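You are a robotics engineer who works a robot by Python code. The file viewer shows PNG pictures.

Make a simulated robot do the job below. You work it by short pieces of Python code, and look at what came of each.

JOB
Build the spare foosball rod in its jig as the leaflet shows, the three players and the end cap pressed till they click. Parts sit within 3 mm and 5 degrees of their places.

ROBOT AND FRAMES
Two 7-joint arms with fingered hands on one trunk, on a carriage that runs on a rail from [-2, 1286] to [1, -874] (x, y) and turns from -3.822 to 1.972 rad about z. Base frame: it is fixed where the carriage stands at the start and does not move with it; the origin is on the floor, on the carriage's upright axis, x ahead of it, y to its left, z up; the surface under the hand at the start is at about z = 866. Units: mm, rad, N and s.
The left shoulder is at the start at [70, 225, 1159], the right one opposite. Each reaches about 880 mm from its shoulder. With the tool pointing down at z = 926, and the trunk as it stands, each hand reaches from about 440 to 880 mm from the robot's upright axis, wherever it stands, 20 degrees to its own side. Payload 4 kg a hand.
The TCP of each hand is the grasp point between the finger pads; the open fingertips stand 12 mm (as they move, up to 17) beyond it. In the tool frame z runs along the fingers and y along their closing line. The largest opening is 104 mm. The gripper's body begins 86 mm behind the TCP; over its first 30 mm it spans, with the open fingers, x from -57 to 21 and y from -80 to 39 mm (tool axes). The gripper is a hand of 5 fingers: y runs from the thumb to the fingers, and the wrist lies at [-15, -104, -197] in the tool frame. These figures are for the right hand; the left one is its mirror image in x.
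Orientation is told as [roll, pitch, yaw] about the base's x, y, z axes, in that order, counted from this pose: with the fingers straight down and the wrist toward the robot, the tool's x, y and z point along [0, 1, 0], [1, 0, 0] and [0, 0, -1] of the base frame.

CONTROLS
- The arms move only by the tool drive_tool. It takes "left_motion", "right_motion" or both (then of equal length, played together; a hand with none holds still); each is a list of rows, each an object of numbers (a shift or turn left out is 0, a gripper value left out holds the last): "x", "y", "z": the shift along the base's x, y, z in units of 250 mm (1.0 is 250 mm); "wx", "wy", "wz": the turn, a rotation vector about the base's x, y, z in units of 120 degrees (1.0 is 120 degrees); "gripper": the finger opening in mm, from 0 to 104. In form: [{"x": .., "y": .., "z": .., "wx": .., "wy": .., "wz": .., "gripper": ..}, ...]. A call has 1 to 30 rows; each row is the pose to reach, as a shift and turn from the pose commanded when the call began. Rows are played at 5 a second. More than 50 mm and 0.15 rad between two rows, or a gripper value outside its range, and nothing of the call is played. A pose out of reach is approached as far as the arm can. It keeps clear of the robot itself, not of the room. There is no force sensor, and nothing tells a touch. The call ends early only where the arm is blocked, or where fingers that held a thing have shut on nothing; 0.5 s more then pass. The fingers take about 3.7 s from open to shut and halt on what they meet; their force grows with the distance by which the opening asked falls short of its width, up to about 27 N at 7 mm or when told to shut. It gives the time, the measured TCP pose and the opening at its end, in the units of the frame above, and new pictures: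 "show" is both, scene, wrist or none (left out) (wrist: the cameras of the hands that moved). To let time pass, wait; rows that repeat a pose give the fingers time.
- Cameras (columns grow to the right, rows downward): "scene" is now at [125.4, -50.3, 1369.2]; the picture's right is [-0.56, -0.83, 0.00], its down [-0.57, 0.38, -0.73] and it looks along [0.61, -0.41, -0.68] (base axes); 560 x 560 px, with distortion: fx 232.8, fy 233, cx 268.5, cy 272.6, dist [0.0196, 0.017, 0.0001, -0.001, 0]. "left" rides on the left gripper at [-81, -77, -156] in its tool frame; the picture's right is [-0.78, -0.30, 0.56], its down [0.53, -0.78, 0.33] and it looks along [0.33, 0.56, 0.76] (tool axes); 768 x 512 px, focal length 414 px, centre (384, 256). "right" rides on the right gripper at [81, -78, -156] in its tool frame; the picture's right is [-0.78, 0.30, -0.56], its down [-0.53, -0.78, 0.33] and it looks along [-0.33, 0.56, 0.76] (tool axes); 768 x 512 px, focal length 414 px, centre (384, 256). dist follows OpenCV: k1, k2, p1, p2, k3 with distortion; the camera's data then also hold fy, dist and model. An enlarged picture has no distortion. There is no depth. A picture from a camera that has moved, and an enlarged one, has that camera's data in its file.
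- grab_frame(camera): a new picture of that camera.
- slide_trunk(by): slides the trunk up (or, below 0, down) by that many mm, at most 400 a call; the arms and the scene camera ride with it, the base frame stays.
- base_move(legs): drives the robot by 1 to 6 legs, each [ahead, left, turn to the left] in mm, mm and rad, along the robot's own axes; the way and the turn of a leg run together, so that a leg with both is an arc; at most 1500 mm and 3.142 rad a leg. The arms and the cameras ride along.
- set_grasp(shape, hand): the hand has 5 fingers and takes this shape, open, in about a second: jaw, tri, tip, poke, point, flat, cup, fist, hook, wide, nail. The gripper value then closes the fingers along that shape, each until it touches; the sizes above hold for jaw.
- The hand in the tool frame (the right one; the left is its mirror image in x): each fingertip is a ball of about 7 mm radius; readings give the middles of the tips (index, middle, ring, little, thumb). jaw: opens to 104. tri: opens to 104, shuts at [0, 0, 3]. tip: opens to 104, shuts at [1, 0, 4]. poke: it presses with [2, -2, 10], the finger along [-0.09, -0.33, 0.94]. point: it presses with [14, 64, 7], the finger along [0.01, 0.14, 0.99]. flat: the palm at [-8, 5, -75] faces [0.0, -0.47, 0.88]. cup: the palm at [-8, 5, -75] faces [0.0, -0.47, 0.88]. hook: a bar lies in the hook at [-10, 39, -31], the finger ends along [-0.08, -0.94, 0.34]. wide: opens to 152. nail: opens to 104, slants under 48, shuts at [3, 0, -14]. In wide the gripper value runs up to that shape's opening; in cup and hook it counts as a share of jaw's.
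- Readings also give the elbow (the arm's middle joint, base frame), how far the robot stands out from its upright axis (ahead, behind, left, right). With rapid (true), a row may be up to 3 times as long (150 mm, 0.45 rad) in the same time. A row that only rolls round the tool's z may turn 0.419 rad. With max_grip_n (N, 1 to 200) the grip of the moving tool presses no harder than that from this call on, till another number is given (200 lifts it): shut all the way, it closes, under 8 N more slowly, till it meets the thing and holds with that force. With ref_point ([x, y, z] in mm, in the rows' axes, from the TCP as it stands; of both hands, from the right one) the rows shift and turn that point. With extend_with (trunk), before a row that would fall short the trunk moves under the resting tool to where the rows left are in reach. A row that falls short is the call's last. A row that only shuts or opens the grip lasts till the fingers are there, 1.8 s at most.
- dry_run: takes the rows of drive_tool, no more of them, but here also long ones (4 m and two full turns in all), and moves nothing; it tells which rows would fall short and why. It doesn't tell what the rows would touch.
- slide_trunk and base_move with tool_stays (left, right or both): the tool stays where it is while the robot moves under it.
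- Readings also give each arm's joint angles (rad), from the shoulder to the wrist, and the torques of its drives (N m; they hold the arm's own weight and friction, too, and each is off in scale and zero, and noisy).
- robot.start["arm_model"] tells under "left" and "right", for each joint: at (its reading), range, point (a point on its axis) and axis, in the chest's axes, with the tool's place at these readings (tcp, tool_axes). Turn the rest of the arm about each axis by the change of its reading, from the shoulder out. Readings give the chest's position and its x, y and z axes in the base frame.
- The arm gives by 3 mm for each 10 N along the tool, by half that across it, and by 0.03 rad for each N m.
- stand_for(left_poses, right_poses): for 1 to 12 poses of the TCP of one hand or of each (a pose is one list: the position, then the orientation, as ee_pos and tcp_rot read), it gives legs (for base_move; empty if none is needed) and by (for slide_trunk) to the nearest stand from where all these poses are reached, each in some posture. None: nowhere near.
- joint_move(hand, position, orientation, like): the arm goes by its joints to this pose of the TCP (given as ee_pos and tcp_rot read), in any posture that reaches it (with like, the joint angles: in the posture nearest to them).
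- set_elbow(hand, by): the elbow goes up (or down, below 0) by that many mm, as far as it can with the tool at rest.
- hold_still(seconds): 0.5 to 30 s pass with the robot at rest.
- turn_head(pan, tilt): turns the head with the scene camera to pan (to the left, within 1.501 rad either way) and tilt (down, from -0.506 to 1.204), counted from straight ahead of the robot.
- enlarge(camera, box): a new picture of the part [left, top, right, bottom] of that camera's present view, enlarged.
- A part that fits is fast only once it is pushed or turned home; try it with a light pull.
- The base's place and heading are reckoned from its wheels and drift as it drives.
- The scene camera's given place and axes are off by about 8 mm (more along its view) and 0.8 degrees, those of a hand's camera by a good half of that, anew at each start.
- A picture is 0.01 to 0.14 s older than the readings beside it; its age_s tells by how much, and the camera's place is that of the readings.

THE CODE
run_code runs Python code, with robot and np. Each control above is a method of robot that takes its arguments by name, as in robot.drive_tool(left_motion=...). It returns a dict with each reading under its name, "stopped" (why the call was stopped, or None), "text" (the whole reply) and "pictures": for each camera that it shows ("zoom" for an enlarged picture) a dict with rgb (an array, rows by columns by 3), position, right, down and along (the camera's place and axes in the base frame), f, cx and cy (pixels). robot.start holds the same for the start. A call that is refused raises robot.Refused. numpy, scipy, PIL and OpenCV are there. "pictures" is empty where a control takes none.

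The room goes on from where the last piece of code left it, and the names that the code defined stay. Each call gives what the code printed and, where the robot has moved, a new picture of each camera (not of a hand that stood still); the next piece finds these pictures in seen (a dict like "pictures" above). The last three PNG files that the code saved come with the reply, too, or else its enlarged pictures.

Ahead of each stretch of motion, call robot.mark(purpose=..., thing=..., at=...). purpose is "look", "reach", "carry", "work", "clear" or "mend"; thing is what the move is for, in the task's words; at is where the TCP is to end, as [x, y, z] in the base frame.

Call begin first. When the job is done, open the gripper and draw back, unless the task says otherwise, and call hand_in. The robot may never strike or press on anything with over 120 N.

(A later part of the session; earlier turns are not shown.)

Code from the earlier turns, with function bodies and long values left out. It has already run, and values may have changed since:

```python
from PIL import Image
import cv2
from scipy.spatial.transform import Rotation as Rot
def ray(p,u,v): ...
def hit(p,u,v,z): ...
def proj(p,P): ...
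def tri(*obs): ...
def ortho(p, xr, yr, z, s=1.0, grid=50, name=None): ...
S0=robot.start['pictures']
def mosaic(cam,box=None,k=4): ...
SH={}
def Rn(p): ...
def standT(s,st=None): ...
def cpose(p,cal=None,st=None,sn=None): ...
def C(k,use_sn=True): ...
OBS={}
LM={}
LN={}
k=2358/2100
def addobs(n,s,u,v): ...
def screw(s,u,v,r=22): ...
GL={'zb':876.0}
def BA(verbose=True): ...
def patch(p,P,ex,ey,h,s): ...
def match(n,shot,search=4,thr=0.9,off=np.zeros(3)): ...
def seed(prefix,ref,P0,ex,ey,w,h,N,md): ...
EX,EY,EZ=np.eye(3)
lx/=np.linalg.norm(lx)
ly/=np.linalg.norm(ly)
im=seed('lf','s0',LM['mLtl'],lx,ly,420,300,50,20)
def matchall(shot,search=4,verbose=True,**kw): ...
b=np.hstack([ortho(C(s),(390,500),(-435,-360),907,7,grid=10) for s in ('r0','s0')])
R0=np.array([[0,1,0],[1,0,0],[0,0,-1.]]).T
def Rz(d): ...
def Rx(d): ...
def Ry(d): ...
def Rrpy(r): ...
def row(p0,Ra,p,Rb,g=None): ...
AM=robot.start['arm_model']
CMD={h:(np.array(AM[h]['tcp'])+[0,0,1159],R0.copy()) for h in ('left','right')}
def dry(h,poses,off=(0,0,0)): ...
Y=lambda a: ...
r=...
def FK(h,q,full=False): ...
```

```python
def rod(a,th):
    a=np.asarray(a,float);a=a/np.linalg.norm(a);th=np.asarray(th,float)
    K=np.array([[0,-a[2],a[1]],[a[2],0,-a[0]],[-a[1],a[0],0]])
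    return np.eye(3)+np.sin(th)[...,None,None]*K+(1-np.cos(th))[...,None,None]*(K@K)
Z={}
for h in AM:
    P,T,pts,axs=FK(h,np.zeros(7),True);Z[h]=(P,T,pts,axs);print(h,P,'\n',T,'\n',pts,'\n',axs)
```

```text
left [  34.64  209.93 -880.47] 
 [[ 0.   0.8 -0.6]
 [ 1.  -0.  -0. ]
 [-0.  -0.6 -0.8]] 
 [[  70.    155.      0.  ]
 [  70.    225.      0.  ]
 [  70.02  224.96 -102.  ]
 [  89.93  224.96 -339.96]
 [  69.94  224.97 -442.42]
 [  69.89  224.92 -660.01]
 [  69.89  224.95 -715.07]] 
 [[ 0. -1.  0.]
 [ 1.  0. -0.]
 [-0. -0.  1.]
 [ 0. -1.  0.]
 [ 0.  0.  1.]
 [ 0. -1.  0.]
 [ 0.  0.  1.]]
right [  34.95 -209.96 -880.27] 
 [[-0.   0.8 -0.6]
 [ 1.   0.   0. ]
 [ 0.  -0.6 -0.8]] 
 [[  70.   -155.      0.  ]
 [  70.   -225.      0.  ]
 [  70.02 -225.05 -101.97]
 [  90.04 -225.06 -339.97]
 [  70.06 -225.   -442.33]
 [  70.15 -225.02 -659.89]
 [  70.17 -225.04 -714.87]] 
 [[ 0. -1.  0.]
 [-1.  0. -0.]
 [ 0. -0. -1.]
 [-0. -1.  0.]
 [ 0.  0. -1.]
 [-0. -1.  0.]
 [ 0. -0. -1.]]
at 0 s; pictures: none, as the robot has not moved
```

```python
T0=np.array([[0,0.7986,-0.6018],[1,0,0],[0,-0.6018,-0.7986]])
def IK(h,p,R,chest=(0,0,1159),head=0.0,psi=np.radians(np.arange(-20,150,5.))):
    s=1 if h=='left' else -1
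    A=Rot.from_euler('z',head).as_matrix();p=A.T@(np.asarray(p,float)-chest);R=A.T@R
    S=np.array([70,225*s,0]);W=p+R@[15*s,-104.5,-197.2]-S;d=np.linalg.norm(W)
    l1,l2=np.hypot(20,340),np.hypot(20,320)
    c=(d*d-l1*l1-l2*l2)/(2*l1*l2)
    if abs(c)>1: return None
    q4=np.arccos(c)+np.arctan(20/340)+np.arctan(20/320)
    E0=np.array([20,0,-340.]);R4=rod([0,-1,0],q4);W0=E0+R4@[-20,0,-320]
    u0=W0/d;e0=E0-u0*(E0@u0);e0/=np.linalg.norm(e0);F0=np.stack([u0,e0,np.cross(u0,e0)],1)
    u=W/d;dn=np.array([-0.3,0,-1.]);dn=dn-u*(dn@u);dn/=np.linalg.norm(dn)
    e=rod(u,s*psi)@dn;F=np.stack([np.broadcast_to(u,e.shape),e,np.cross(u,e)],2)
    Rs=F@F0.T;a=Rot.from_matrix(Rs).as_euler('YXZ')*[-1,s,s]
    alt=np.stack([a[:,0]+np.pi,np.pi-a[:,1],a[:,2]+np.pi],1);alt=(alt+np.pi)%(2*np.pi)-np.pi
    rg=np.array(AM[h]['range'])
    mg=lambda x,r:np.minimum(x-r[:,0],r[:,1]-x).min(-1)
    a=np.where((mg(alt,rg[:3])>mg(a,rg[:3]))[:,None],alt,a)
    Rw=np.transpose(Rs@R4,(0,2,1))@(R@T0.T);b=Rot.from_matrix(Rw).as_euler('ZYZ')*[s,-1,s]
    b2=np.stack([b[:,0]+np.pi,-b[:,1],b[:,2]+np.pi],1);b2=(b2+np.pi)%(2*np.pi)-np.pi
    out={}
    for nm,bb in (('-',b),('+',b2)):
        q=np.c_[a,np.full(len(psi),q4),bb];out[nm]=(q,mg(q,rg))
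    out['elbow']=(Rs@E0+S)@A.T+chest;out['psi']=np.degrees(psi);out['d']=d
    return out
for h in AM:
    o=IK(h,*CMD[h]);i=np.argmin(np.linalg.norm(o['elbow']-robot.start[h+'_elbow'],axis=1));print(h,o['psi'][i],o['+'][0][i],o['-'][0][i])
def yawmap(h,p,chest,pre=np.eye(3),head=0):
    for br in '+-':
        s=''
        for a in range(-180,181,15):
            o=IK(h,p,Y(a)@pre,chest,head)
            if o is None: s+='    .';continue
            m=o[br][1].copy();m[o['psi']>115]=-1;m[o['psi']<10]=-1;i=np.argmax(m)
            s+=('%d/%d'%(min(9,m[i]*10),o['psi'][i]/10)).rjust(5) if m[i]>0.02 else '    x'
        print((h[0]+br+str(tuple(int(x) for x in np.array(p)-chest))).ljust(21),s)
print(' '*21,''.join(str(a).rjust(5) for a in range(-180,181,15)))
for zc in (1159,1260):
  for p in [(690,400,880),(690,225,880),(690,100,880),(690,-80,880),(420,500,905),(420,300,905),(420,100,905),(420,-100,905),(420,-300,905)]:
    yawmap('left',p,np.array([0,0,zc]))
```

```text
left 125.00000000000001 [ 2.18  0.21 -1.45  1.76 -1.58  1.69 -1.6 ] [ 2.18  0.21 -1.45  1.76  1.56 -1.69  1.54]
right 45.0 [ 0.96  1.67 -0.12  2.2  -1.38  1.67 -2.52] [ 0.96  1.67 -0.12  2.2   1.76 -1.67  0.62]
                       -180 -165 -150 -135 -120 -105  -90  -75  -60  -45  -30  -15    0   15   30   45   60   75   90  105  120  135  150  165  180
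l+(690, 400, -279)        .    .    .    .    .    .    .    .  5/2  7/7  5/1  2/1 3/11  7/9  7/9 7/10 6/10 5/10 4/11 3/11    .    .    .    .    .
l-(690, 400, -279)        .    .    .    .    .    .    .    .  5/2  7/5  9/7  9/8  9/8  9/8  9/9  7/9 6/10 5/10 4/11 3/11    .    .    .    .    .
l+(690, 225, -279)        .    .    .    .    .    .  4/5  7/8  7/9  4/2  2/1 4/11 7/10 6/10 6/10 6/10 5/11 4/11 3/11 2/11    .    .    .    .    .
l-(690, 225, -279)        .    .    .    .    .    .  4/5  7/8  9/8  9/8  9/8  9/8  9/9  8/9 7/10 6/10 5/11 4/11 3/11 2/11    .    .    .    .    .
l+(690, 100, -279)        .    .    .    .    .    .  5/5  7/9  5/2  3/1 3/11 7/10 7/10 6/10 6/11 5/11 4/11 3/11 2/11    .    .    .    .    .    .
l-(690, 100, -279)        .    .    .    .    .    .  5/5  7/9  8/9  9/9  9/9  9/9  8/9 7/10 6/11 5/11 4/11 3/11 2/11    .    .    .    .    .    .
l+(690, -80, -279)        .    .    .    .    .    .    .  3/9  3/4  1/2 4/11  4/9  3/9  2/9  1/9    x    .    .    .    .    .    .    .    .    .
l-(690, -80, -279)        .    .    .    .    .    .    .  3/9  4/9  4/9  4/9  4/9  3/9  2/9  1/9    x    .    .    .    .    .    .    .    .    .
l+(420, 500, -254)     1/10 1/10 2/10 2/10  3/9  4/9 5/11 8/10  9/9  8/8 6/10 3/11 3/11  4/7  3/4  3/5  3/7  4/9 4/11 4/11 3/11 2/11 1/11 1/10 1/10
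l-(420, 500, -254)     0/10 1/10 2/10 2/10  3/9  4/9  5/8  6/8  7/7  7/8  6/5  5/4  4/3  4/2  3/3  3/5  3/7  4/9 4/11 4/11 3/11 1/11    x    x 0/10
l+(420, 300, -254)     3/11 3/10 4/10 5/10  6/9  6/8  5/7  4/5  4/4  2/2  2/9  1/4  0/2  0/2  0/5  0/8 1/10 2/11 2/11 2/11 2/11 2/11 2/11 3/11 3/11
l-(420, 300, -254)     3/11 3/10 4/10 5/10  6/9  6/8  5/7  4/5  4/4  3/2  2/2  1/1  0/1  0/2  0/5  0/8 1/10 2/11 1/11    x    x 0/10 2/11 3/11 3/11
l+(420, 100, -254)     4/11 5/11 6/10 7/10  6/8  5/6 4/10  2/3 2/10  1/5  1/2  0/4  1/7  1/9 2/11 1/11 1/11 1/11 0/11 1/11 1/11 1/11 2/11 3/11 4/11
l-(420, 100, -254)     4/11 5/11 6/10  7/9  6/8  5/6  4/5  3/4  2/3  1/2  1/2  0/4  1/7  1/9 2/11 1/11 1/11    x    x 0/11 1/11 1/11 2/11 3/11 4/11
l+(420, -100, -254)    3/10  4/9  5/9  5/9  6/9 4/11  2/3 3/11  5/9  4/8  4/9 4/11 4/11 2/11 1/11 0/11 0/11    x    x    x 0/11 0/11 1/11 2/11 3/10
l-(420, -100, -254)    3/10  4/9  5/9  5/9  6/9  7/9  6/7  5/5  5/5  4/7  4/8 4/11 4/11 2/11 1/11 0/11 0/11    x    x    x 0/11 0/11 1/11 2/11 3/10
l+(420, -300, -254)       .    .    .    x  0/9  1/9  0/5  1/9  1/9  0/9  0/9    x    x    x    x    x    .    .    .    .    .    .    .    .    .
l-(420, -300, -254)       .    .    .    x  0/9  1/9  1/9  1/9  1/9  0/9  0/9    x    x    x    x    x    .    .    .    .    .    .    .    .    .
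l+(690, 400, -380)        .    .    .    .    .    .    .    .    .  5/1 6/10  3/1 3/11 7/10 6/10 6/10 6/10 6/10 6/11    .    .    .    .    .    .
l-(690, 400, -380)        .    .    .    .    .    .    .    .    .  5/1  8/2  9/4  9/5  9/8  9/8  8/9 7/10 6/10 6/11    .    .    .    .    .    .
l+(690, 225, -380)        .    .    .    .    .    .    .  5/2  8/5  5/2  3/1 5/11 6/10 5/11 5/11 6/11 6/11 5/11 4/11    .    .    .    .    .    .
l-(690, 225, -380)        .    .    .    .    .    .    .  5/2  8/5  9/7  9/8  9/8  9/8  9/9  8/9 7/10 6/11 5/11 4/11    .    .    .    .    .    .
l+(690, 100, -380)        .    .    .    .    .    .  1/1  6/5 6/10  3/2 3/11 7/10 6/11 5/11 6/11 5/10  4/9  3/9    .    .    .    .    .    .    .
l-(690, 100, -380)        .    .    .    .    .    .  1/1  6/5  8/9  8/9  8/9  8/9  8/9  7/9  6/9  5/9  4/9  3/9    .    .    .    .    .    .    .
l+(690, -80, -380)        .    .    .    .    .    .    .    .  3/9  1/2 4/10  3/9  3/9  2/9  0/9    .    .    .    .    .    .    .    .    .    .
l-(690, -80, -380)        .    .    .    .    .    .    .    .  3/9  4/9  4/9  3/9  3/9  2/9  0/9    .    .    .    .    .    .    .    .    .    .
l+(420, 500, -355)     3/11 3/11 3/11 4/10 4/10 5/10  7/9  8/9  9/9 9/10 7/10  4/1 5/11  4/7  3/8 2/10 3/11 4/10 4/10 3/10 3/10 3/10 3/11 3/11 3/11
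l-(420, 500, -355)      0/8  2/9 3/10 4/10 4/10 5/10  6/9  7/8  8/7  8/5  7/5  6/3  5/2  5/1  4/1  4/1  4/6  5/9 4/10 3/10 2/10  1/9  0/8    x  0/8
l+(420, 300, -355)     4/11 4/10 5/10 6/10  7/9  7/8  6/7  6/5  5/4  4/2  3/1  2/6  2/5  1/9 1/11  2/9 2/10 3/11 3/11 3/11 3/11 3/11 3/11 3/11 4/11
l-(420, 300, -355)     4/11 4/10 5/10 6/10  7/9  7/8  6/7  6/5  5/4  4/2  3/1  2/1  2/1  1/1  1/1  2/1 2/10 2/11 1/10    x    x 0/10 2/10 3/11 4/11
l+(420, 100, -355)     5/11 6/10 6/10  8/9  7/8  6/6  5/5  4/3 3/10  2/7  2/8 1/11 2/11 2/10 3/11 2/11 2/11 2/11 2/11 2/11 2/11 3/11 3/11 4/11 5/11
l-(420, 100, -355)     5/11 6/10 6/10  8/9  7/8  6/6  5/5  4/3  3/2  2/1  2/1  2/1  2/1  2/1 3/11 2/11 1/11    x    x 0/11 2/11 3/11 3/11 4/11 5/11
l+(420, -100, -355)     3/9  3/9  4/9  5/9  6/9  5/5  4/2 4/11 4/10 3/11 3/11 3/11 4/11 3/11 2/11 1/11 1/11 0/11 0/11 0/11 0/10 1/10 1/10  2/9  3/9
l-(420, -100, -355)     3/9  3/9  4/9  5/9  6/9  6/8  7/8  6/5  6/5  5/5  5/7 5/10 4/10 3/11 2/11 1/11 1/11 0/10    x    x 0/10 1/10 1/10  2/9  3/9
l+(420, -300, -355)       .    .    .    x    x  0/8  1/7  1/9  1/8  1/8  0/8    x    x    x    x    .    .    .    .    .    .    .    .    .    .
l-(420, -300, -355)       .    .    .    x    x  0/8  1/8  1/8  1/8  1/8  0/8    x    x    x    x    .    .    .    .    .    .    .    .    .    .
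at 0 s; pictures: none, as the robot has not moved
```

```python
from scipy.spatial.transform import Slerp
from scipy.ndimage import gaussian_filter1d, map_coordinates
GR={'left':104.,'right':104.}
def plan(h,wps,n=None,blend=0.5,acc=0.3,start=None):
    # wps: (pos,R,grip or None,mm per row); returns poses per row on a rounded, eased path
    p,R=CMD[h] if start is None else start;g=GR[h]
    P=[np.array(p,float)];Rs=[R];G=[g];T=[0]
    for w in wps:
        q=np.array(w[0],float);Q=Rs[-1] if w[1] is None else w[1];v=w[3] if len(w)>3 else 42
        a=Rot.from_matrix(Q@Rs[-1].T).magnitude()
        T.append(T[-1]+max(np.linalg.norm(q-P[-1])/v,a/(0.14*min(1,v/20)),0.05));P.append(q);Rs.append(Q);G.append(G[-1] if len(w)<3 or w[2] is None else w[2])
    T=np.array(T);P=np.array(P);N=600;t=np.linspace(0,T[-1],N)
    Pd=np.stack([np.interp(t,T,P[:,i]) for i in range(3)],1);Gd=np.interp(t,T,G)
    Qd=Slerp(T,Rot.from_matrix(np.array(Rs)))(np.clip(t,0,T[-1])).as_quat()
    for i in range(1,N):
        if Qd[i]@Qd[i-1]<0: Qd[i]*=-1
    A=np.c_[Pd,Qd];sg=min(blend/T[-1]*N,N/6)
    E=np.r_[2*A[0]-A[:0:-1],A,2*A[-1]-A[-2::-1]];A=gaussian_filter1d(E,sg,axis=0)[N-1:2*N-1]
    L=T[-1];ta=min(1/acc,np.sqrt(L/acc));vm=acc*ta;tt=L/vm+ta
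    if n is None: n=max(2,int(np.ceil(tt)))
    u=np.arange(1,n+1)/n*tt
    s=np.where(u<ta,0.5*acc*u*u,np.where(u>tt-ta,L-0.5*acc*(tt-u)**2,vm*(u-ta/2)))
    out=[]
    for si in s:
        a=np.array([np.interp(si,t,A[:,i]) for i in range(7)])
        out.append((a[:3],Rot.from_quat(a[3:]).as_matrix(),float(np.interp(si,t,Gd))))
    return out
LAST=dict(robot.start);LOG=[]
def report(r,hs):
    LAST.update(r)
    if r.get('stopped'): print('STOPPED',r['stopped']);print(r['text'])
    for h in hs:
        e=np.array(r[h+'_ee_pos'])-CMD[h][0];er=Rot.from_matrix(Rrpy(r[h+'_tcp_rot'])@CMD[h][1].T).as_rotvec()*1000
        print(h,'t',r['t'],'pos',r[h+'_ee_pos'],'err',e,'rot err',er,'grip',r[h+'_grip_width']);print('  q',r[h+'_joint angles'],'tau',r[h+'_joint torques'],'elbow',r[h+'_elbow'],'chest',r['chest position']);print('  tips',r[h+'_fingertips'])
    ex=[k for k in r if k not in robot.start]
    for k in ex: print(k,r[k])
    LOG.append(({k:v for k,v in r.items() if k!='pictures'},{h:CMD[h] for h in CMD}))
def play(dryrun=False,**kw):
    hs=[h for h in ('left','right') if h in kw];args={k:v for k,v in kw.items() if k not in hs}
    for h in hs:
        ch=any(abs(g-GR[h])>1e-6 for _,_,g in kw[h])
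        args[h+'_motion']=[row(*CMD[h],p,R,g if ch else None) for p,R,g in kw[h]]
    if dryrun: return robot.dry_run(**args)['text']
    r=robot.drive_tool(**args)
    for h in hs: CMD[h]=kw[h][-1][:2];GR[h]=kw[h][-1][2]
    report(r,hs);return r
def go(h,wps,dryrun=False,n=None,blend=0.5,acc=0.3,**kw):
    ps=plan(h,wps,n,blend,acc);print(len(ps),'rows');return play(dryrun,**{h:ps},**kw)
CUR={'stand':0}
def shot(name,cam,box=None,k=2):
    SH[name]=mosaic(cam,box,k);SH[name]['stand']=CUR['stand'];SH[name]['log']=len(LOG)-1;return SH[name]
# back halves from the top view (shoulder and hip corners)
def o2w(px,py,x1=765,y1=-35,s=5): return np.array([x1-py/s,y1-px/s])
BH={}
for n,(hd,c) in {'B1':((294,635),[(118,364),(266,315),(348,548),(200,600)]),'B2':((1094,225),[(786,346),(867,480),(1076,337),(992,208)]),'B3':((1344,115),[(1278,441),(1436,436),(1425,188),(1270,193)])}.items():
    cc=np.mean([o2w(*q) for q in c],0);d=o2w(*hd)-cc;a=np.degrees(np.arctan2(d[1],d[0]));print(n,cc,a,np.linalg.norm(d))
    BH[n]=(np.r_[cc+5*d/np.linalg.norm(d),877.5],a)
o,a=BH['B2'];gp=o+Rz(a)@[-14,0,0]
print(gp)
print(go('right',[(gp+[-20,-10,110],Y(a+90),50),(gp+[0,0,45],Y(a+90),48,25)],dryrun=True))
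print(dry('right',[(gp+[0,0,45],Y(a+90)),(gp,Y(a+90)),(gp+[0,0,80],Y(a+90)),((420,-395,950),Y(90)),((420,-395,905),Y(90)),((693,-306,950),Ry(-20)@Y(92)),((693,-306,878),Ry(-20)@Y(92)),((420,-580,950),Ry(-20)@Y(90)),((420,-580,905),Ry(-20)@Y(90)),((570,-330,980),Y(10)),((685,-78,930),Y(-71)),((685,-78,878),Y(-71)),((570,-400,980),Y(10)),((420,-765,905),Y(90))])['text'])
```

```text
B1 [673.65 -81.6 ] -161.108233408128 37.67973593325726
B2 [ 696.45 -221.05] -54.28069354419288 40.33813332319679
B3 [ 702.1  -305.45] 2.368025100710887 39.9341019681174
[ 691.2  -213.74  877.5 ]
16 rows
every row is in reach
right fingertips at the last pose, as now bent (base frame): [[735.0, -175.0, 920.0], [746.0, -188.0, 919.0], [755.0, -202.0, 923.0], [763.0, -215.0, 942.0], [643.0, -248.0, 921.0]]
right hand would fall short: row 14 (row 14: the arm is stretched; short by 103.0 mm and 0.349 rad; no clear posture reaches the last pose from here; with extend_with the robot looks for a place from which the rows are in reach)
right fingertips at the last pose, as now bent (base frame): [[414.0, -707.0, 902.0], [431.0, -706.0, 901.0], [448.0, -706.0, 905.0], [463.0, -708.0, 924.0], [420.0, -824.0, 903.0]]
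at 0 s; pictures: scene
```

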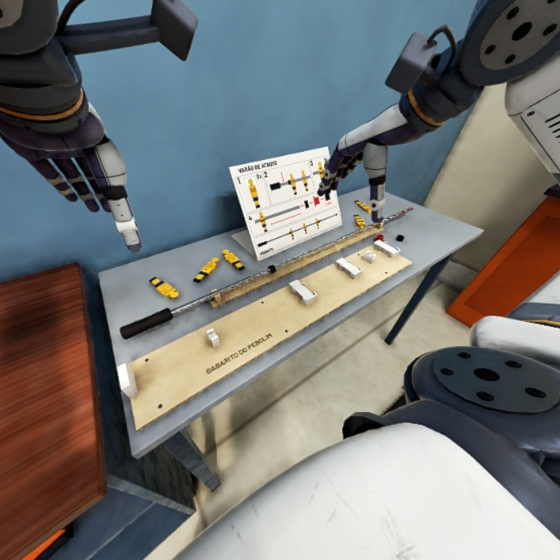

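```python
robot.mark(purpose='reach',thing='first player back half',at=[691,-214,878])
r=robot.set_grasp(shape='tip',hand='right');report(r,['right'])
r=go('right',[(gp+[-20,-10,110],Y(a+90),50),(gp+[0,0,40],Y(a+90),48,25)],n=18)
```

```text
right t 0.9 pos [356.9, -380.8, 1188.0] err [ 1.2 -0.5  1.3] rot err [1. 0. 0.] grip 103.1
  q [0.998, 1.642, -0.148, 2.201, 1.747, -1.696, 0.623] tau [6.02, 8.26, 4.44, -1.59, -0.2, 0.48, 0.07] elbow [62.5, -565.0, 1186.9] chest [0.2, -0.3, 1158.7]
  tips [[1.1, 58.2, 2.5], [-9.2, -3.5, -42.0], [-25.0, -5.8, -52.1], [-36.3, -8.2, -56.2], [0.6, -58.7, 2.3]]
18 rows
right t 4.9 pos [690.8, -213.4, 917.5] err [-0.4   0.34  0.  ] rot err [ 0.33  6.39 -1.43] grip 47.8
  q [1.035, 0.572, -0.73, 1.295, 1.093, -1.269, -0.194] tau [26.4, 4.25, 5.47, 4.12, 0.2, 0.63, 0.13] elbow [330.3, -398.0, 1024.4] chest [0.3, -0.3, 1158.9]
  tips [[0.2, 31.5, 3.7], [-9.7, -4.0, -46.7], [-25.6, -7.0, -55.2], [-37.0, -7.4, -62.5], [-0.1, -32.8, 2.7]]
right joints allow a turn about the tool's z of [2.443, -1.047]
at 5 s; pictures: scene, right
```

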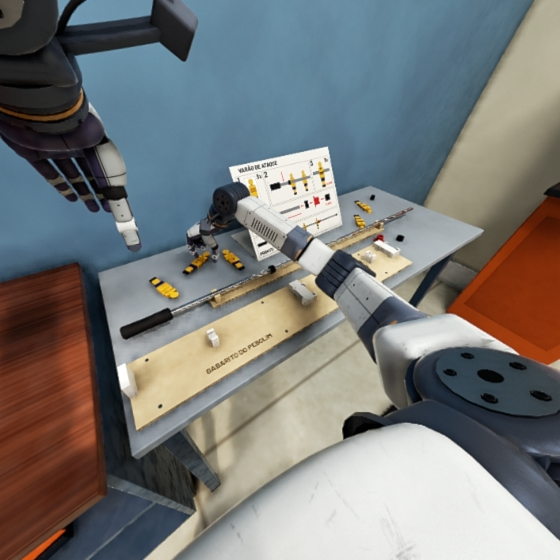

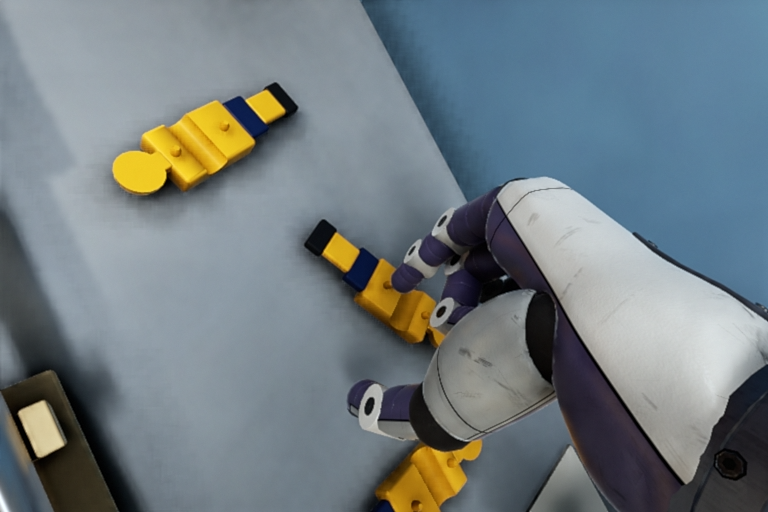

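```python
shot('r1','right',None,2);shot('l1','left',[430,0,730,260],4);shot('s1','scene',[140,200,260,305],6);shot('s1b','scene',[330,175,423,268],6)
for s in ('l1','s1','s1b'): Image.fromarray(SH[s]['rgb']).save(s+'.png')
print(SH['l1']['position'],SH['l0']['position'],SH['s1']['position'],SH['s1']['along'],SH['s0']['along'],SH['l1']['along']*1000,SH['l0']['along']*1000)
```

```text
[ 371.  -135.2 1360.9] [ 370.9 -135.3 1361. ] [ 125.5  -50.3 1369.4] [ 0.61 -0.41 -0.68] [ 0.61 -0.41 -0.68] [ 555.3  333.5 -761.9] [ 555.3  333.5 -761.8]
at 5 s; pictures: l1.png, s1.png, s1b.png
```

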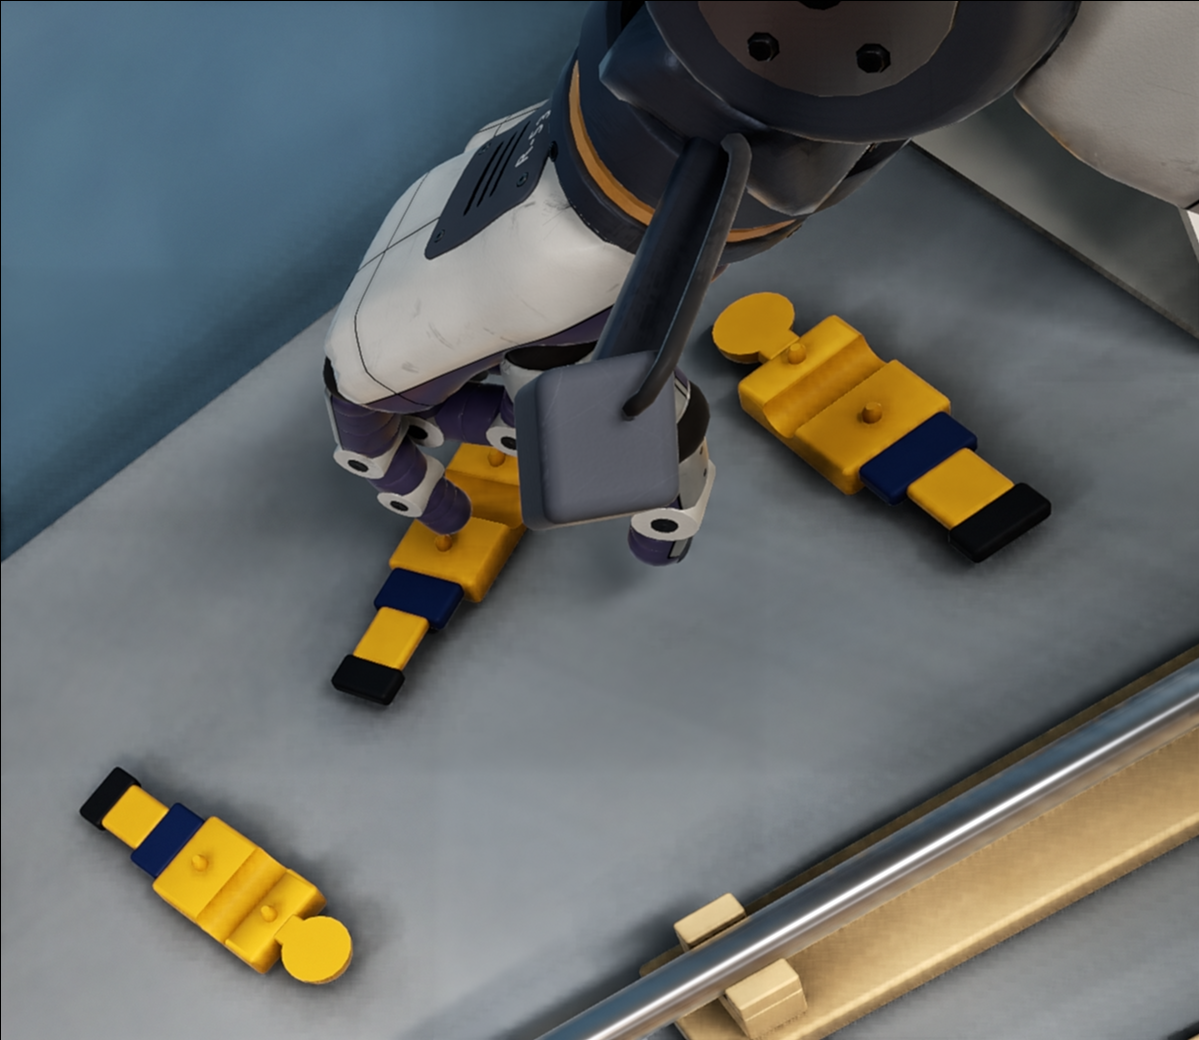

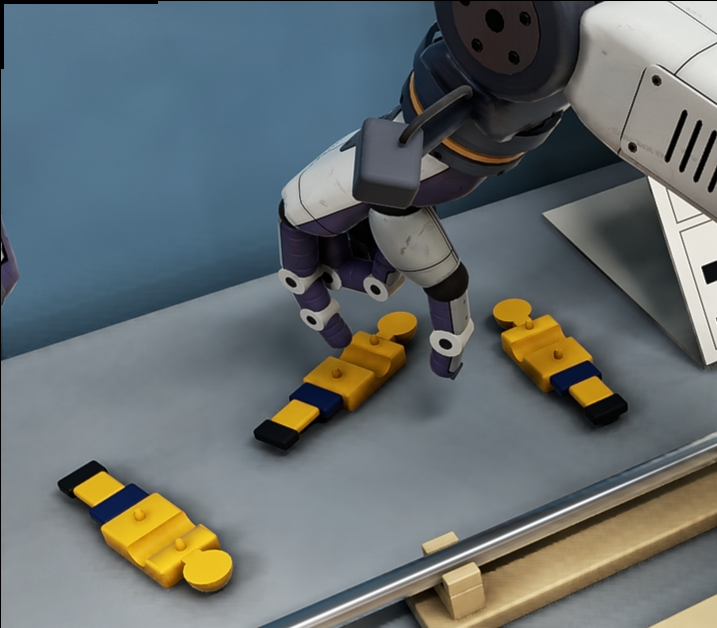

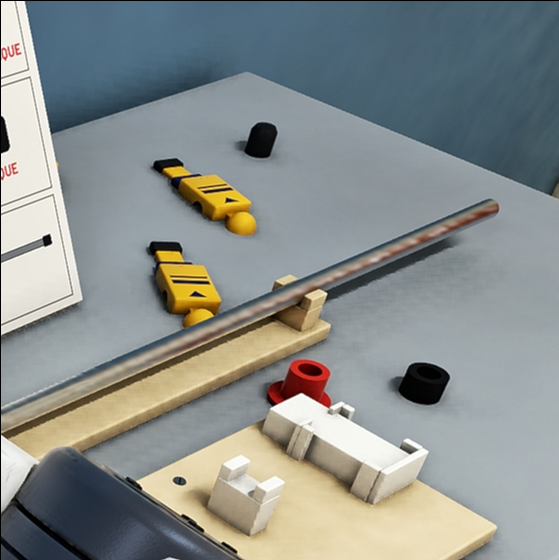

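```python
from scipy.spatial import ConvexHull
_o=np.array([[1,0,0],[0,1,0],[0,0,1],[1,1,0],[1,0,1],[0,1,1],[1,1,1]],float);_o/=np.linalg.norm(_o,axis=1,keepdims=True)
_s=np.array([[a,b,c] for a in(-1,1) for b in(-1,1) for c in(-1,1)],float)
def rbox(x0,x1,y0,y1,z0,z1,r=1.0):
    c=np.array([x0+x1,y0+y1,z0+z1])/2;h=np.abs(np.array([x1-x0,y1-y0,z1-z0]))/2-r
    return (c+_s[:,None,:]*(h+r*_o[None])).reshape(-1,3)
_a=np.linspace(0,2*np.pi,40,endpoint=False)
def lathe(prof,c=(0,0,0)):
    return np.concatenate([np.stack([r*np.cos(_a),r*np.sin(_a),np.full(len(_a),z)],1) for r,z in prof])+c
def colok(c,cls):
    r,g,b=c[:,0],c[:,1],c[:,2];m=c.max(1)
    if cls=='y': return (r>90)&(b<0.42*r)&(g>0.45*r)
    if cls=='b': return (b>1.6*r+8)&(m<150)
    if cls=='k': return (m<60)&(m-c.min(1)<18)
    if cls=='r': return (r>70)&(g<0.45*r)&(b<0.45*r)
    if cls=='w': return (c.min(1)>105)&(m-c.min(1)<0.22*m)
    return np.ones(len(c),bool)
PD=dict(w=15.5,t=11.5,x0=-30,x1=20,sw=13,st=8,sx=-45,lw=9,lt=5,lx=-64,fw=11,ft=6,fx=-75,hx=35,hr=11,ht=10,r=1.2)
def player(d,sg=-1):
    g=7.1;r=d['r'];th=np.linspace(0,np.pi/2,7)
    return [(rbox(d['x0'],d['x1'],-d['w'],d['w'],0,sg*d['t'],r),'y'),(rbox(d['sx'],d['x0']+1,-d['sw'],d['sw'],0,sg*d['st'],r),'b'),
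      (rbox(d['lx']-1,d['sx']+1,-d['lw'],d['lw'],0,sg*d['lt'],r),'y'),(rbox(d['fx'],d['lx'],-d['fw'],d['fw'],0,sg*d['ft'],r),'k'),
      (lathe([(d['hr']*np.cos(t),sg*d['ht']*np.sin(t)) for t in th],(d['hx'],0,0)),'y')]
class Obj:
    def __init__(s,fn,d,p,R,skip=None): s.fn=fn;s.d=d;s.p=np.array(p,float);s.R=np.array(R);s.skip=skip
    def world(s,dx=None,d=None):
        R,p=s.R,s.p
        if dx is not None: R=Rot.from_rotvec(dx[3:]).as_matrix()@R;p=p+dx[:3]
        return [(V@R.T+p,c) for V,c in s.fn(d or s.d)]
    def pt(s,x): return s.p+s.R@np.asarray(x,float)
    def copy(s): return Obj(s.fn,s.d,s.p.copy(),s.R.copy(),s.skip)
    def __repr__(s): return f"p {s.p} rpy {Rot.from_matrix(s.R).as_euler('xyz',degrees=True)}"
def hulleq(V):
    try: return np.unique(np.round(ConvexHull(V).equations,4),axis=0)
    except Exception: return None
def hidden(X,o,E,tol=0.15):
    D=o-X;a=X@E[:,:3].T+E[:,3]+tol;b=D@E[:,:3].T
    with np.errstate(divide='ignore',invalid='ignore'): t=-a/b
    lo=np.maximum(np.where(b<0,t,-9).max(1),0);hi=np.minimum(np.where(b>0,t,9).min(1),1)
    return lo<hi
def samples(ob,p,occ=(),step=1.2):
    W=ob.world();Es=[hulleq(V) for V,_ in W];Eo=[hulleq(V) for o in occ for V,_ in o.world()];out=[];base=0
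    for k,(V,cls) in enumerate(W):
        b0=base;base+=len(V)
        if cls=='-': continue
        uv=proj(p,V)
        if uv.min()<=-1e4: continue
        hv=ConvexHull(uv).vertices;hn=np.roll(hv,-1);L=np.linalg.norm(uv[hn]-uv[hv],axis=1);cs=np.r_[0,np.cumsum(L)]
        dep=(V-p['position'])@p['along'];sc=p['f']/dep.mean()
        ss=np.arange(0,cs[-1],max(2,step*sc));e=np.searchsorted(cs,ss,'right')-1;t=(ss-cs[e])/L[e]
        i,j=hv[e],hn[e];t=t/dep[j]/((1-t)/dep[i]+t/dep[j]);X=V[i]*(1-t[:,None])+V[j]*t[:,None];tg=(uv[j]-uv[i])/L[e][:,None];n=np.stack([tg[:,1],-tg[:,0]],1)
        ok=np.ones(len(X),bool)
        for m,E in enumerate(Es):
            if m!=k and E is not None: ok&=~hidden(X,p['position'],E,-0.25 if Es[k] is not None else 0.4)
        for E in Eo:
            if E is not None: ok&=~hidden(X,p['position'],E,-0.8)
        if ob.skip: ok&=~ob.skip((X-ob.p)@ob.R)
        u=proj(p,X);H,Wd=p['rgb'].shape[:2];ok&=(u[:,0]>8)&(u[:,1]>8)&(u[:,0]<Wd-9)&(u[:,1]<H-9)
        if ok.any(): out.append((b0+i[ok],b0+j[ok],t[ok],u[ok],n[ok],cls,sc))
    return out
def edges(ob,p,wmm,occ=(),gmin=5):
    res=[];im=p['rgb']
    for i,j,t,u,n,cls,sc in samples(ob,p,occ):
        w=max(2.5,wmm*sc);s=np.arange(-np.ceil(w)-5,np.ceil(w)+5.01,0.5);tg=np.stack([-n[:,1],n[:,0]],1);pr=0
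        for a in (-1.2,0,1.2):
            G=(u[:,None]+s[None,:,None]*n[:,None]+a*tg[:,None]).astype(np.float32)
            pr=pr+cv2.remap(im,G[...,0],G[...,1],cv2.INTER_LINEAR).astype(float)/3
        g=np.linalg.norm(gaussian_filter1d(pr,1.6,axis=1,order=1),axis=2)*2
        ins=np.roll(pr,6,1);ous=np.roll(pr,-7,1)
        okc=colok(ins.reshape(-1,3),cls).reshape(g.shape)
        if cls in 'yr': okc&=~colok(ous.reshape(-1,3),cls).reshape(g.shape)
        pk=(g>=np.roll(g,1,1))&(g>=np.roll(g,-1,1))&(np.abs(s)<=w)&okc&(g>(gmin if cls!='k' else gmin*0.6))
        scv=np.where(pk,g*np.exp(-0.5*(s/w)**2),0);m=scv.argmax(1);ok=scv.max(1)>0;r=np.arange(len(m));m=np.clip(m,1,len(s)-2)
        a,b,c=g[r,m-1],g[r,m],g[r,m+1];ds=s[m]+0.25*(a-c)/np.minimum(a-2*b+c,-1e-6)
        res.append(np.c_[i,j,t,u+ds[:,None]*n,n,np.full(len(i),sc)][ok])
    return np.concatenate(res) if res else np.zeros((0,8))
def fit(ob,shots,free=(0,1,5),dims=(),ws=(3,2,1.2,0.7,0.5),occ=(),prior=None,verbose=True):
    ps=[C(s) if isinstance(s,str) else s for s in shots];free=list(free);p0,Ra=ob.p.copy(),ob.R.copy();d0=dict(ob.d)
    pr=np.array([20,20,20,.3,.3,.3] if prior is None else prior)
    for w in ws:
        E=[edges(ob,p,w,list(occ)+p.get('occ',[])) for p in ps]
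        def res(x):
            dx=np.zeros(6);dx[free]=x[:len(free)];d=dict(ob.d)
            for a,k in enumerate(dims): d[k]+=x[len(free)+a]
            V=np.concatenate([v for v,_ in ob.world(dx,d)]);o=[]
            for p,e in zip(ps,E):
                X=V[e[:,0].astype(int)]*(1-e[:,2:3])+V[e[:,1].astype(int)]*e[:,2:3]
                o.append(((proj(p,X)-e[:,3:5])*e[:,5:7]).sum(1)/e[:,7])
            tot=np.r_[ob.p-p0,Rot.from_matrix(ob.R@Ra.T).as_rotvec()]+dx
            return np.concatenate(o),np.r_[(tot/pr)[free],[(d[k]-d0[k])/2 for k in dims]]
        x=np.zeros(len(free)+len(dims));r,q=res(x)
        if len(r)<6: print('too few edges');return None
        J=[];Jq=[]
        for a in range(len(x)):
            d=np.zeros(len(x));d[a]=1e-4;r2,q2=res(d);J.append((r2-r)/1e-4);Jq.append((q2-q)/1e-4)
        J=np.array(J).T;Jq=np.array(Jq).T
        for it in range(8):
            rr=r+J@x;wt=1/(1+(rr/(0.3*w))**2)/0.5**2
            H=J.T@(J*wt[:,None])+Jq.T@Jq;x=-np.linalg.solve(H,J.T@(wt*r)+Jq.T@q)
        dx=np.zeros(6);dx[free]=x[:len(free)];ob.p=ob.p+dx[:3];ob.R=Rot.from_rotvec(dx[3:]).as_matrix()@ob.R
        for a,k in enumerate(dims): ob.d[k]=float(ob.d[k]+x[len(free)+a])
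    rr=r+J@x;ob.H=H
    if verbose: print(ob,'n',[len(e) for e in E],'med %.2f'%np.median(np.abs(rr)),'sd',np.sqrt(np.diag(np.linalg.inv(H)))[:len(free)]*np.array([1,1,1,57,57,57])[free],{k:round(ob.d[k],2) for k in dims})
    return np.median(np.abs(rr))
def over(obs,s,size=700,pad=12,occ=(),pts=(),draw=True):
    p=C(s) if isinstance(s,str) else s;V=np.concatenate([v for v,_ in obs[0].world()]);uv=proj(p,V);sc=p['f']/((V.mean(0)-p['position'])@p['along'])
    c=(uv.max(0)+uv.min(0))/2;hw=(uv.max(0)-uv.min(0)).max()/2+pad*sc;k=size/2/hw
    M=np.array([[k,0,size/2-k*c[0]],[0,k,size/2-k*c[1]]]);im=cv2.warpAffine(p['rgb'],M,(size,size),flags=cv2.INTER_CUBIC)
    for n,ob in enumerate(obs if draw else []):
        for e in samples(ob,p,[o for o in obs if o is not ob]+list(occ)+p.get('occ',[]),step=1.0):
            for u in e[3]: cv2.circle(im,tuple(int(round(a*16)) for a in (M@np.r_[u,1])),12,[(255,0,0),(0,200,0),(255,0,255),(0,255,255)][n%4],-1,cv2.LINE_AA,4)
    for X,r in pts:
        u=M@np.r_[proj(p,X),1];cv2.circle(im,tuple(int(round(a*16)) for a in u),int(16*k*r*p['f']/((X-p['position'])@p['along'])),(0,255,0),1,cv2.LINE_AA,4)
    return im
def save(name,ims,cols=3):
    while len(ims)%cols and len(ims)>cols: ims=ims+[np.zeros_like(ims[0])]
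    Image.fromarray(np.vstack([np.hstack(ims[i:i+cols]) for i in range(0,len(ims),cols)])).save(name)
pskip=lambda X:((np.hypot(X[:,0],X[:,2])<8.3)|((np.abs(X[:,1])<6.5)&(X[:,0]>18)&(X[:,0]<27)))
B={n:Obj(player,PD,BH[n][0],Rz(BH[n][1]),pskip) for n in BH}
for n in B: fit(B[n],['s0','l0','r0'],(0,1,2,5))
dm=['w','t','x1','sw','st','sx','lw','lt','lx','fw','ft','fx','hx','hr','ht']
for n in B: fit(B[n],['s0','l0','r0'],(0,1,2,5),dm)
def tips(h,L=None):
    L=L or LAST;return np.array(L[h+'_ee_pos'])+np.array(L[h+'_fingertips'])@Rrpy(L[h+'_tcp_rot']).T
tp=[(x,7) for x in tips('right')[[0,4]]]
save('a.png',[over([B['B1']],'r1',600),over([B['B2']],'r1',600,25,pts=tp),over([B['B3']],'r1',600),over([B['B2']],'l1',600,25,pts=tp),over([B['B2']],'s1',600,35,pts=tp),over([B['B3']],'l1',600)])
```

```text
p [669.1  -82.81 876.67] rpy [   0.      0.   -161.13] n [188, 198, 181] med 0.30 sd [0.16 0.06 0.16 0.06] {}
p [ 700.65 -225.24  876.05] rpy [  0.    0.  -55.8] n [200, 230, 225] med 0.26 sd [0.15 0.05 0.17 0.07] {}
p [ 707.23 -305.31  876.4 ] rpy [0.   0.   2.49] n [170, 209, 204] med 0.27 sd [0.16 0.07 0.18 0.06] {}
p [668.97 -83.03 876.93] rpy [   0.      0.   -160.99] n [193, 207, 189] med 0.06 sd [0.21 0.07 0.16 0.04] {'w': 15.94, 't': 12.28, 'x1': 19.19, 'sw': 12.71, 'st': 6.29, 'sx': -44.91, 'lw': 8.95, 'lt': 4.47, 'lx': -63.83, 'fw': 10.75, 'ft': 6.35, 'fx': -74.89, 'hx': 33.52, 'hr': 11.09, 'ht': 12.39}
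p [ 700.3  -225.71  876.75] rpy [  0.     0.   -55.91] n [202, 237, 238] med 0.07 sd [0.17 0.17 0.17 0.08] {'w': 15.77, 't': 12.23, 'x1': 19.35, 'sw': 12.74, 'st': 6.0, 'sx': -45.17, 'lw': 8.94, 'lt': 4.21, 'lx': -64.07, 'fw': 10.75, 'ft': 6.08, 'fx': -75.31, 'hx': 33.62, 'hr': 11.15, 'ht': 12.07}
p [ 707.6  -304.99  876.9 ] rpy [0.   0.   2.61] n [171, 209, 207] med 0.06 sd [0.29 0.05 0.16 0.06] {'w': 15.93, 't': 12.19, 'x1': 19.13, 'sw': 12.68, 'st': 6.2, 'sx': -45.22, 'lw': 9.02, 'lt': 4.59, 'lx': -64.26, 'fw': 10.69, 'ft': 6.36, 'fx': -75.36, 'hx': 33.69, 'hr': 11.07, 'ht': 9.75}
at 5 s; pictures: a.png
```

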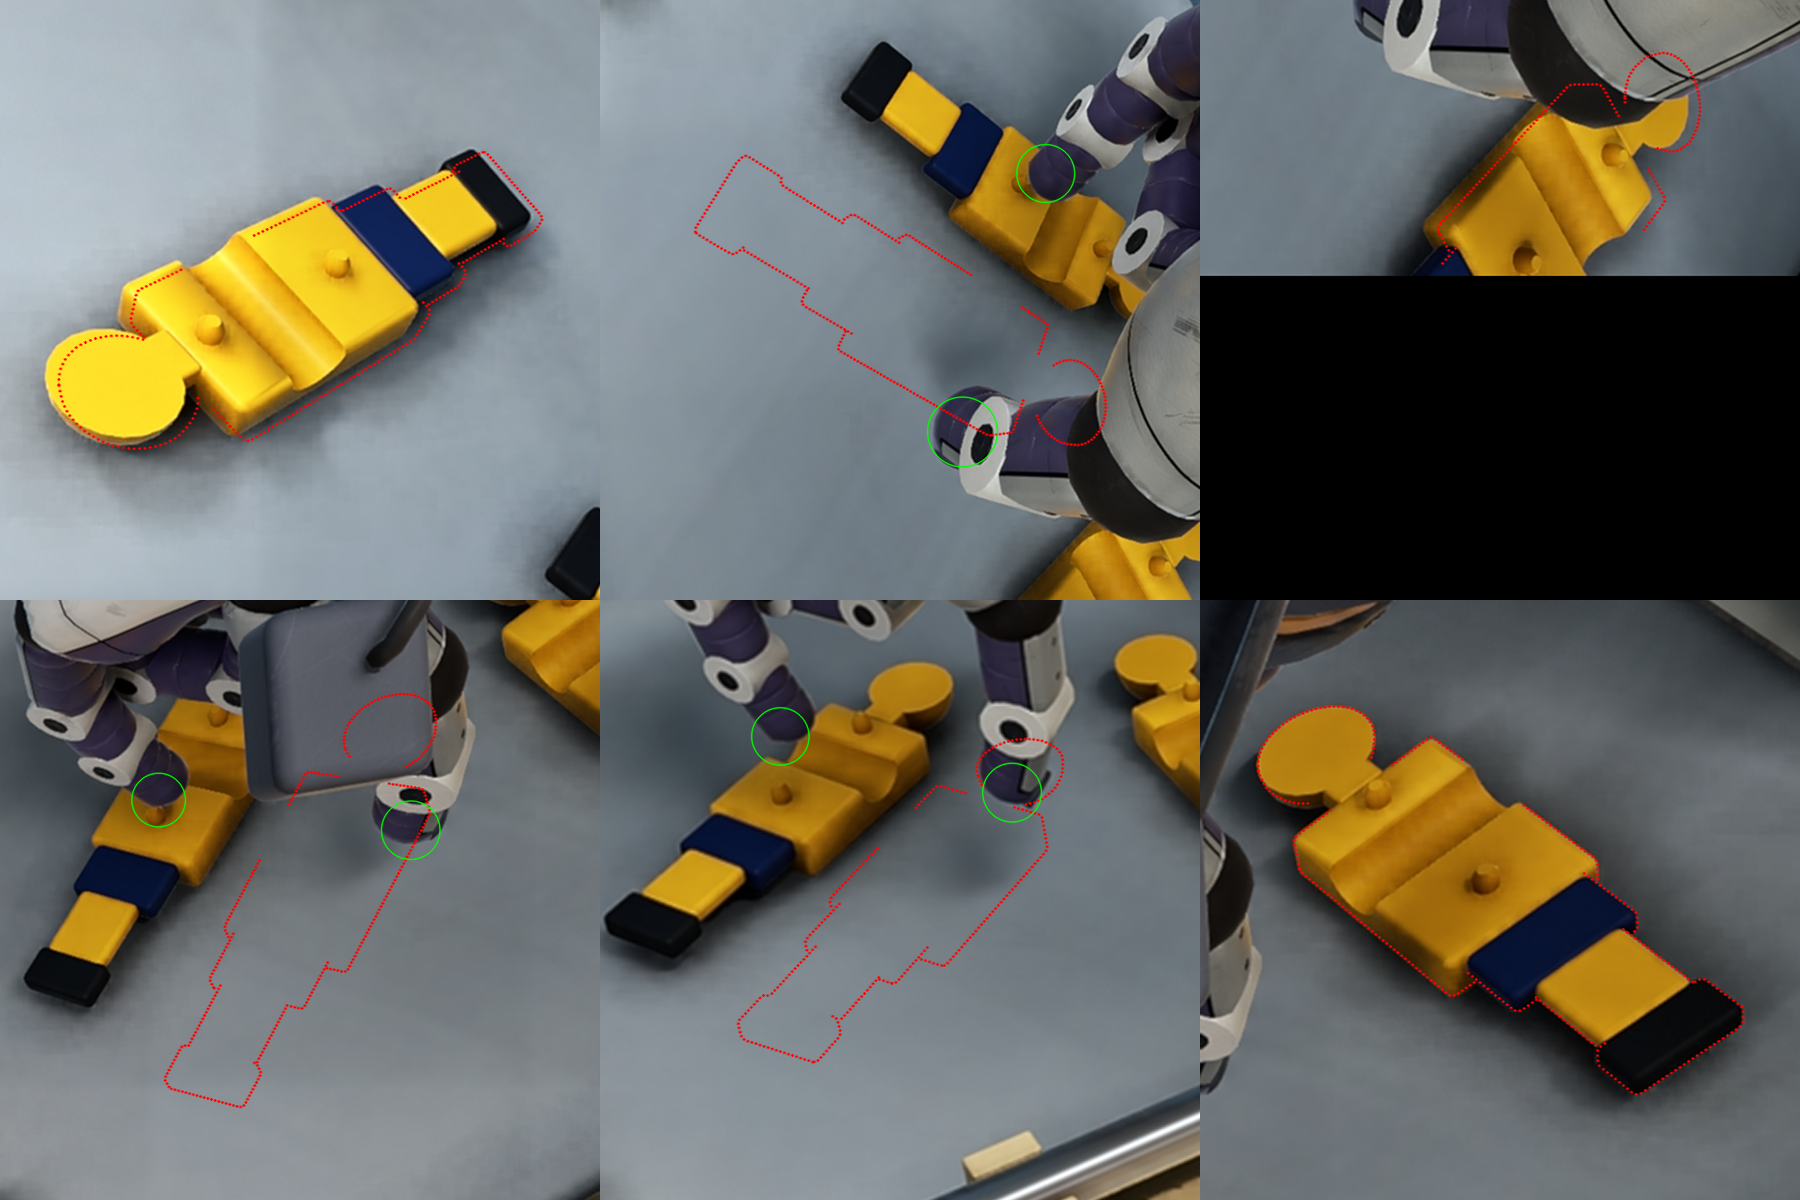

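```python
o,a=BH['B2']
ps=plan('right',[(gp+[-20,-10,110],Y(a+90),50),(gp+[0,0,40],Y(a+90),48,25)],n=18,start=(np.array(AM['right']['tcp'])+[0,0,1159],R0))
print(np.array([p for p,_,_ in ps])[-8:])
hd=hit(C('s1'),397,323,877);ft=hit(C('s1'),276,433,877);d=hd-ft;a=np.degrees(np.arctan2(d[1],d[0]));print(hd,ft,a)
B2old=B['B2'].copy()
B['B2']=Obj(player,PD,hd-Rz(a)@[33.6,0,0],Rz(a),pskip)
PD['ht']=11
fit(B['B2'],['s1','l1'],(0,1,5))
def pseudo(tag,ob,shots,pts=((33,0,0),(-28,15,0),(-28,-15,0),(-72,0,0)),**kw):
    for s in shots:
        q=ob.copy();fit(q,[s],range(6),prior=[5,5,5,.02,.02,.03],**kw)
        for i,x in enumerate(pts):
            n=f'{tag}_{i}';addobs(n,s,*proj(C(s),q.pt(x)));LM.setdefault(n,ob.pt(x))
pseudo('B1',B['B1'],['s0','l0','r0','s1','l1','r1']);pseudo('B3',B['B3'],['s0','l0','r0','s1','l1']);pseudo('B2o',B2old,['s0','l0','r0']);pseudo('B2',B['B2'],['s1','l1','r1'],pts=((15,-12,0),(-28,15,0),(-28,-15,0),(-72,0,0)))
pseudo('B3t',B['B3'],['s0','l0','r0','s1','l1','r1'],pts=((15,-15,0),(-25,15,0)))
BA(False);BA()
for n in B: fit(B[n],['s1','l1','r1'],(0,1,2,5))
save('a.png',[over([B['B2']],'r1',600,25,pts=tp),over([B['B2']],'l1',600,25,pts=tp),over([B['B2']],'s1',600,35,pts=tp)])
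```

```text
[[ 619.45 -249.42 1020.17]
 [ 647.91 -235.3  1001.84]
 [ 669.36 -224.64  982.66]
 [ 678.41 -220.14  961.98]
 [ 684.02 -217.33  942.61]
 [ 688.01 -215.34  928.66]
 [ 690.4  -214.14  920.29]
 [ 691.2  -213.74  917.5 ]]
[ 765.27 -242.88  877.  ] [ 711.24 -153.1   877.  ] -58.96128189180209
p [ 748.66 -213.7   877.  ] rpy [  0.     0.   -60.15] n [166, 126] med 0.12 sd [0.09 0.08 0.1 ] {}
p [668.45 -83.1  877.15] rpy [  -0.03   -0.13 -161.1 ] n [189] med 0.07 sd [1.62 0.1  1.49 0.55 0.3  0.12] {}
p [668.79 -82.97 877.44] rpy [  -0.25   -0.68 -161.04] n [206] med 0.04 sd [0.93 0.16 1.54 0.61 0.32 0.08] {}
p [667.66 -83.76 878.16] rpy [   0.12   -0.19 -160.93] n [189] med 0.08 sd [1.11 0.63 1.38 0.54 0.3  0.08] {}
p [668.24 -83.08 877.38] rpy [   0.05   -0.13 -161.14] n [191] med 0.08 sd [1.62 0.1  1.5  0.56 0.31 0.12] {}
p [668.13 -83.03 877.88] rpy [  -0.17   -0.34 -161.07] n [213] med 0.05 sd [0.89 0.15 1.53 0.61 0.32 0.08] {}
p [667.37 -81.26 876.34] rpy [  -0.25   -0.56 -160.88] n [201] med 0.06 sd [0.24 0.33 0.64 0.61 0.31 0.13] {}
p [ 709.11 -305.78  875.54] rpy [ 0.39 -0.17  2.65] n [167] med 0.06 sd [1.95 0.82 1.65 0.57 0.24 0.16] {}
p [ 706.67 -304.45  878.4 ] rpy [0.32 0.29 2.49] n [208] med 0.06 sd [0.84 0.46 1.27 0.61 0.31 0.14] {}
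p [ 707.66 -304.98  876.8 ] rpy [ 0.14 -0.03  2.64] n [208] med 0.04 sd [1.3  0.08 1.44 0.55 0.26 0.08] {}
p [ 708.39 -305.44  876.2 ] rpy [ 0.3  -0.12  2.64] n [157] med 0.06 sd [2.03 0.85 1.71 0.57 0.24 0.16] {}
p [ 706.79 -304.49  878.15] rpy [0.23 0.22 2.5 ] n [191] med 0.05 sd [0.92 0.5  1.38 0.62 0.34 0.14] {}
p [ 702.34 -226.39  875.11] rpy [ -0.59  -0.13 -56.05] n [206] med 0.08 sd [1.78 0.53 1.55 0.3  0.47 0.22] {}
p [ 699.84 -225.57  877.55] rpy [ -0.49   0.25 -55.88] n [236] med 0.09 sd [0.78 0.23 1.22 0.48 0.62 0.19] {}
p [ 700.91 -225.6   876.3 ] rpy [ -1.05   0.01 -55.87] n [240] med 0.09 sd [0.83 0.18 0.97 0.39 0.51 0.35] {}
p [ 750.9  -214.23  875.32] rpy [ -0.61  -0.17 -60.18] n [167] med 0.06 sd [2.1  0.51 1.65 0.32 0.47 0.27] {}
p [ 750.35 -213.39  874.31] rpy [ -0.13   0.7  -59.77] n [132] med 0.08 sd [1.48 0.27 2.   0.56 0.8  0.34] {}
p [ 747.35 -211.75  875.32] rpy [ -0.64   0.14 -60.26] n [144] med 0.07 sd [0.35 0.11 0.46 0.53 0.64 0.39] {}
p [ 709.11 -305.78  875.54] rpy [ 0.39 -0.17  2.65] n [167] med 0.06 sd [1.95 0.82 1.65 0.57 0.24 0.16] {}
p [ 706.67 -304.45  878.4 ] rpy [0.32 0.29 2.49] n [208] med 0.06 sd [0.84 0.46 1.27 0.61 0.31 0.14] {}
p [ 707.66 -304.98  876.8 ] rpy [ 0.14 -0.03  2.64] n [208] med 0.04 sd [1.3  0.08 1.44 0.55 0.26 0.08] {}
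p [ 708.39 -305.44  876.2 ] rpy [ 0.3  -0.12  2.64] n [157] med 0.06 sd [2.03 0.85 1.71 0.57 0.24 0.16] {}
p [ 706.79 -304.49  878.15] rpy [0.23 0.22 2.5 ] n [191] med 0.05 sd [0.92 0.5  1.38 0.62 0.34 0.14] {}
p [ 705.94 -302.77  875.52] rpy [-0.09  0.14  2.03] n [50] med 0.06 sd [1.07 0.84 1.66 1.02 0.81 0.47] {}
scene [12.52 11.34 -9.09  9.59  0.65  1.6 ] sd [2.59 3.07 2.85 1.71 2.48 2.33]
left [-5.47  2.72  3.49 -1.13  0.4   4.86] sd [2.84 2.55 3.44 2.1  1.9  2.67]
right [ 3.44 -0.53  0.1  -1.2   0.18 -6.89] sd [2.72 1.94 3.17 2.07 2.08 2.75]
l0 27 rms 0.25 [ 0.    0.06  0.08 -0.02  0.02 -0.01]
l1 14 rms 0.38 [ 0.   -0.05 -0.08  0.02 -0.02  0.01]
r0 60 rms 0.17 [ 0.05 -0.02 -0.08  0.    0.01  0.01]
r1 10 rms 0.30 [-0.05 -0.01  0.08  0.   -0.01 -0.  ]
s0 67 rms 0.22 [-0.03 -0.02 -0.01 -0.01 -0.01  0.01]
s1 14 rms 0.12 [ 0.02  0.02  0.01  0.    0.01 -0.01]
zb 876.26 +- 2.97
p [665.23 -81.84 875.92] rpy [   0.      0.   -161.02] n [191, 211, 207] med 0.11 sd [0.08 0.04 0.09 0.05] {}
p [ 745.38 -212.51  875.62] rpy [  0.     0.   -60.21] n [166, 127, 141] med 0.11 sd [0.17 0.07 0.18 0.1 ] {}
p [ 704.47 -303.92  875.59] rpy [0.   0.   2.69] n [157, 193, 47] med 0.07 sd [0.18 0.1  0.22 0.05] {}
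at 5 s; pictures: a.png
```

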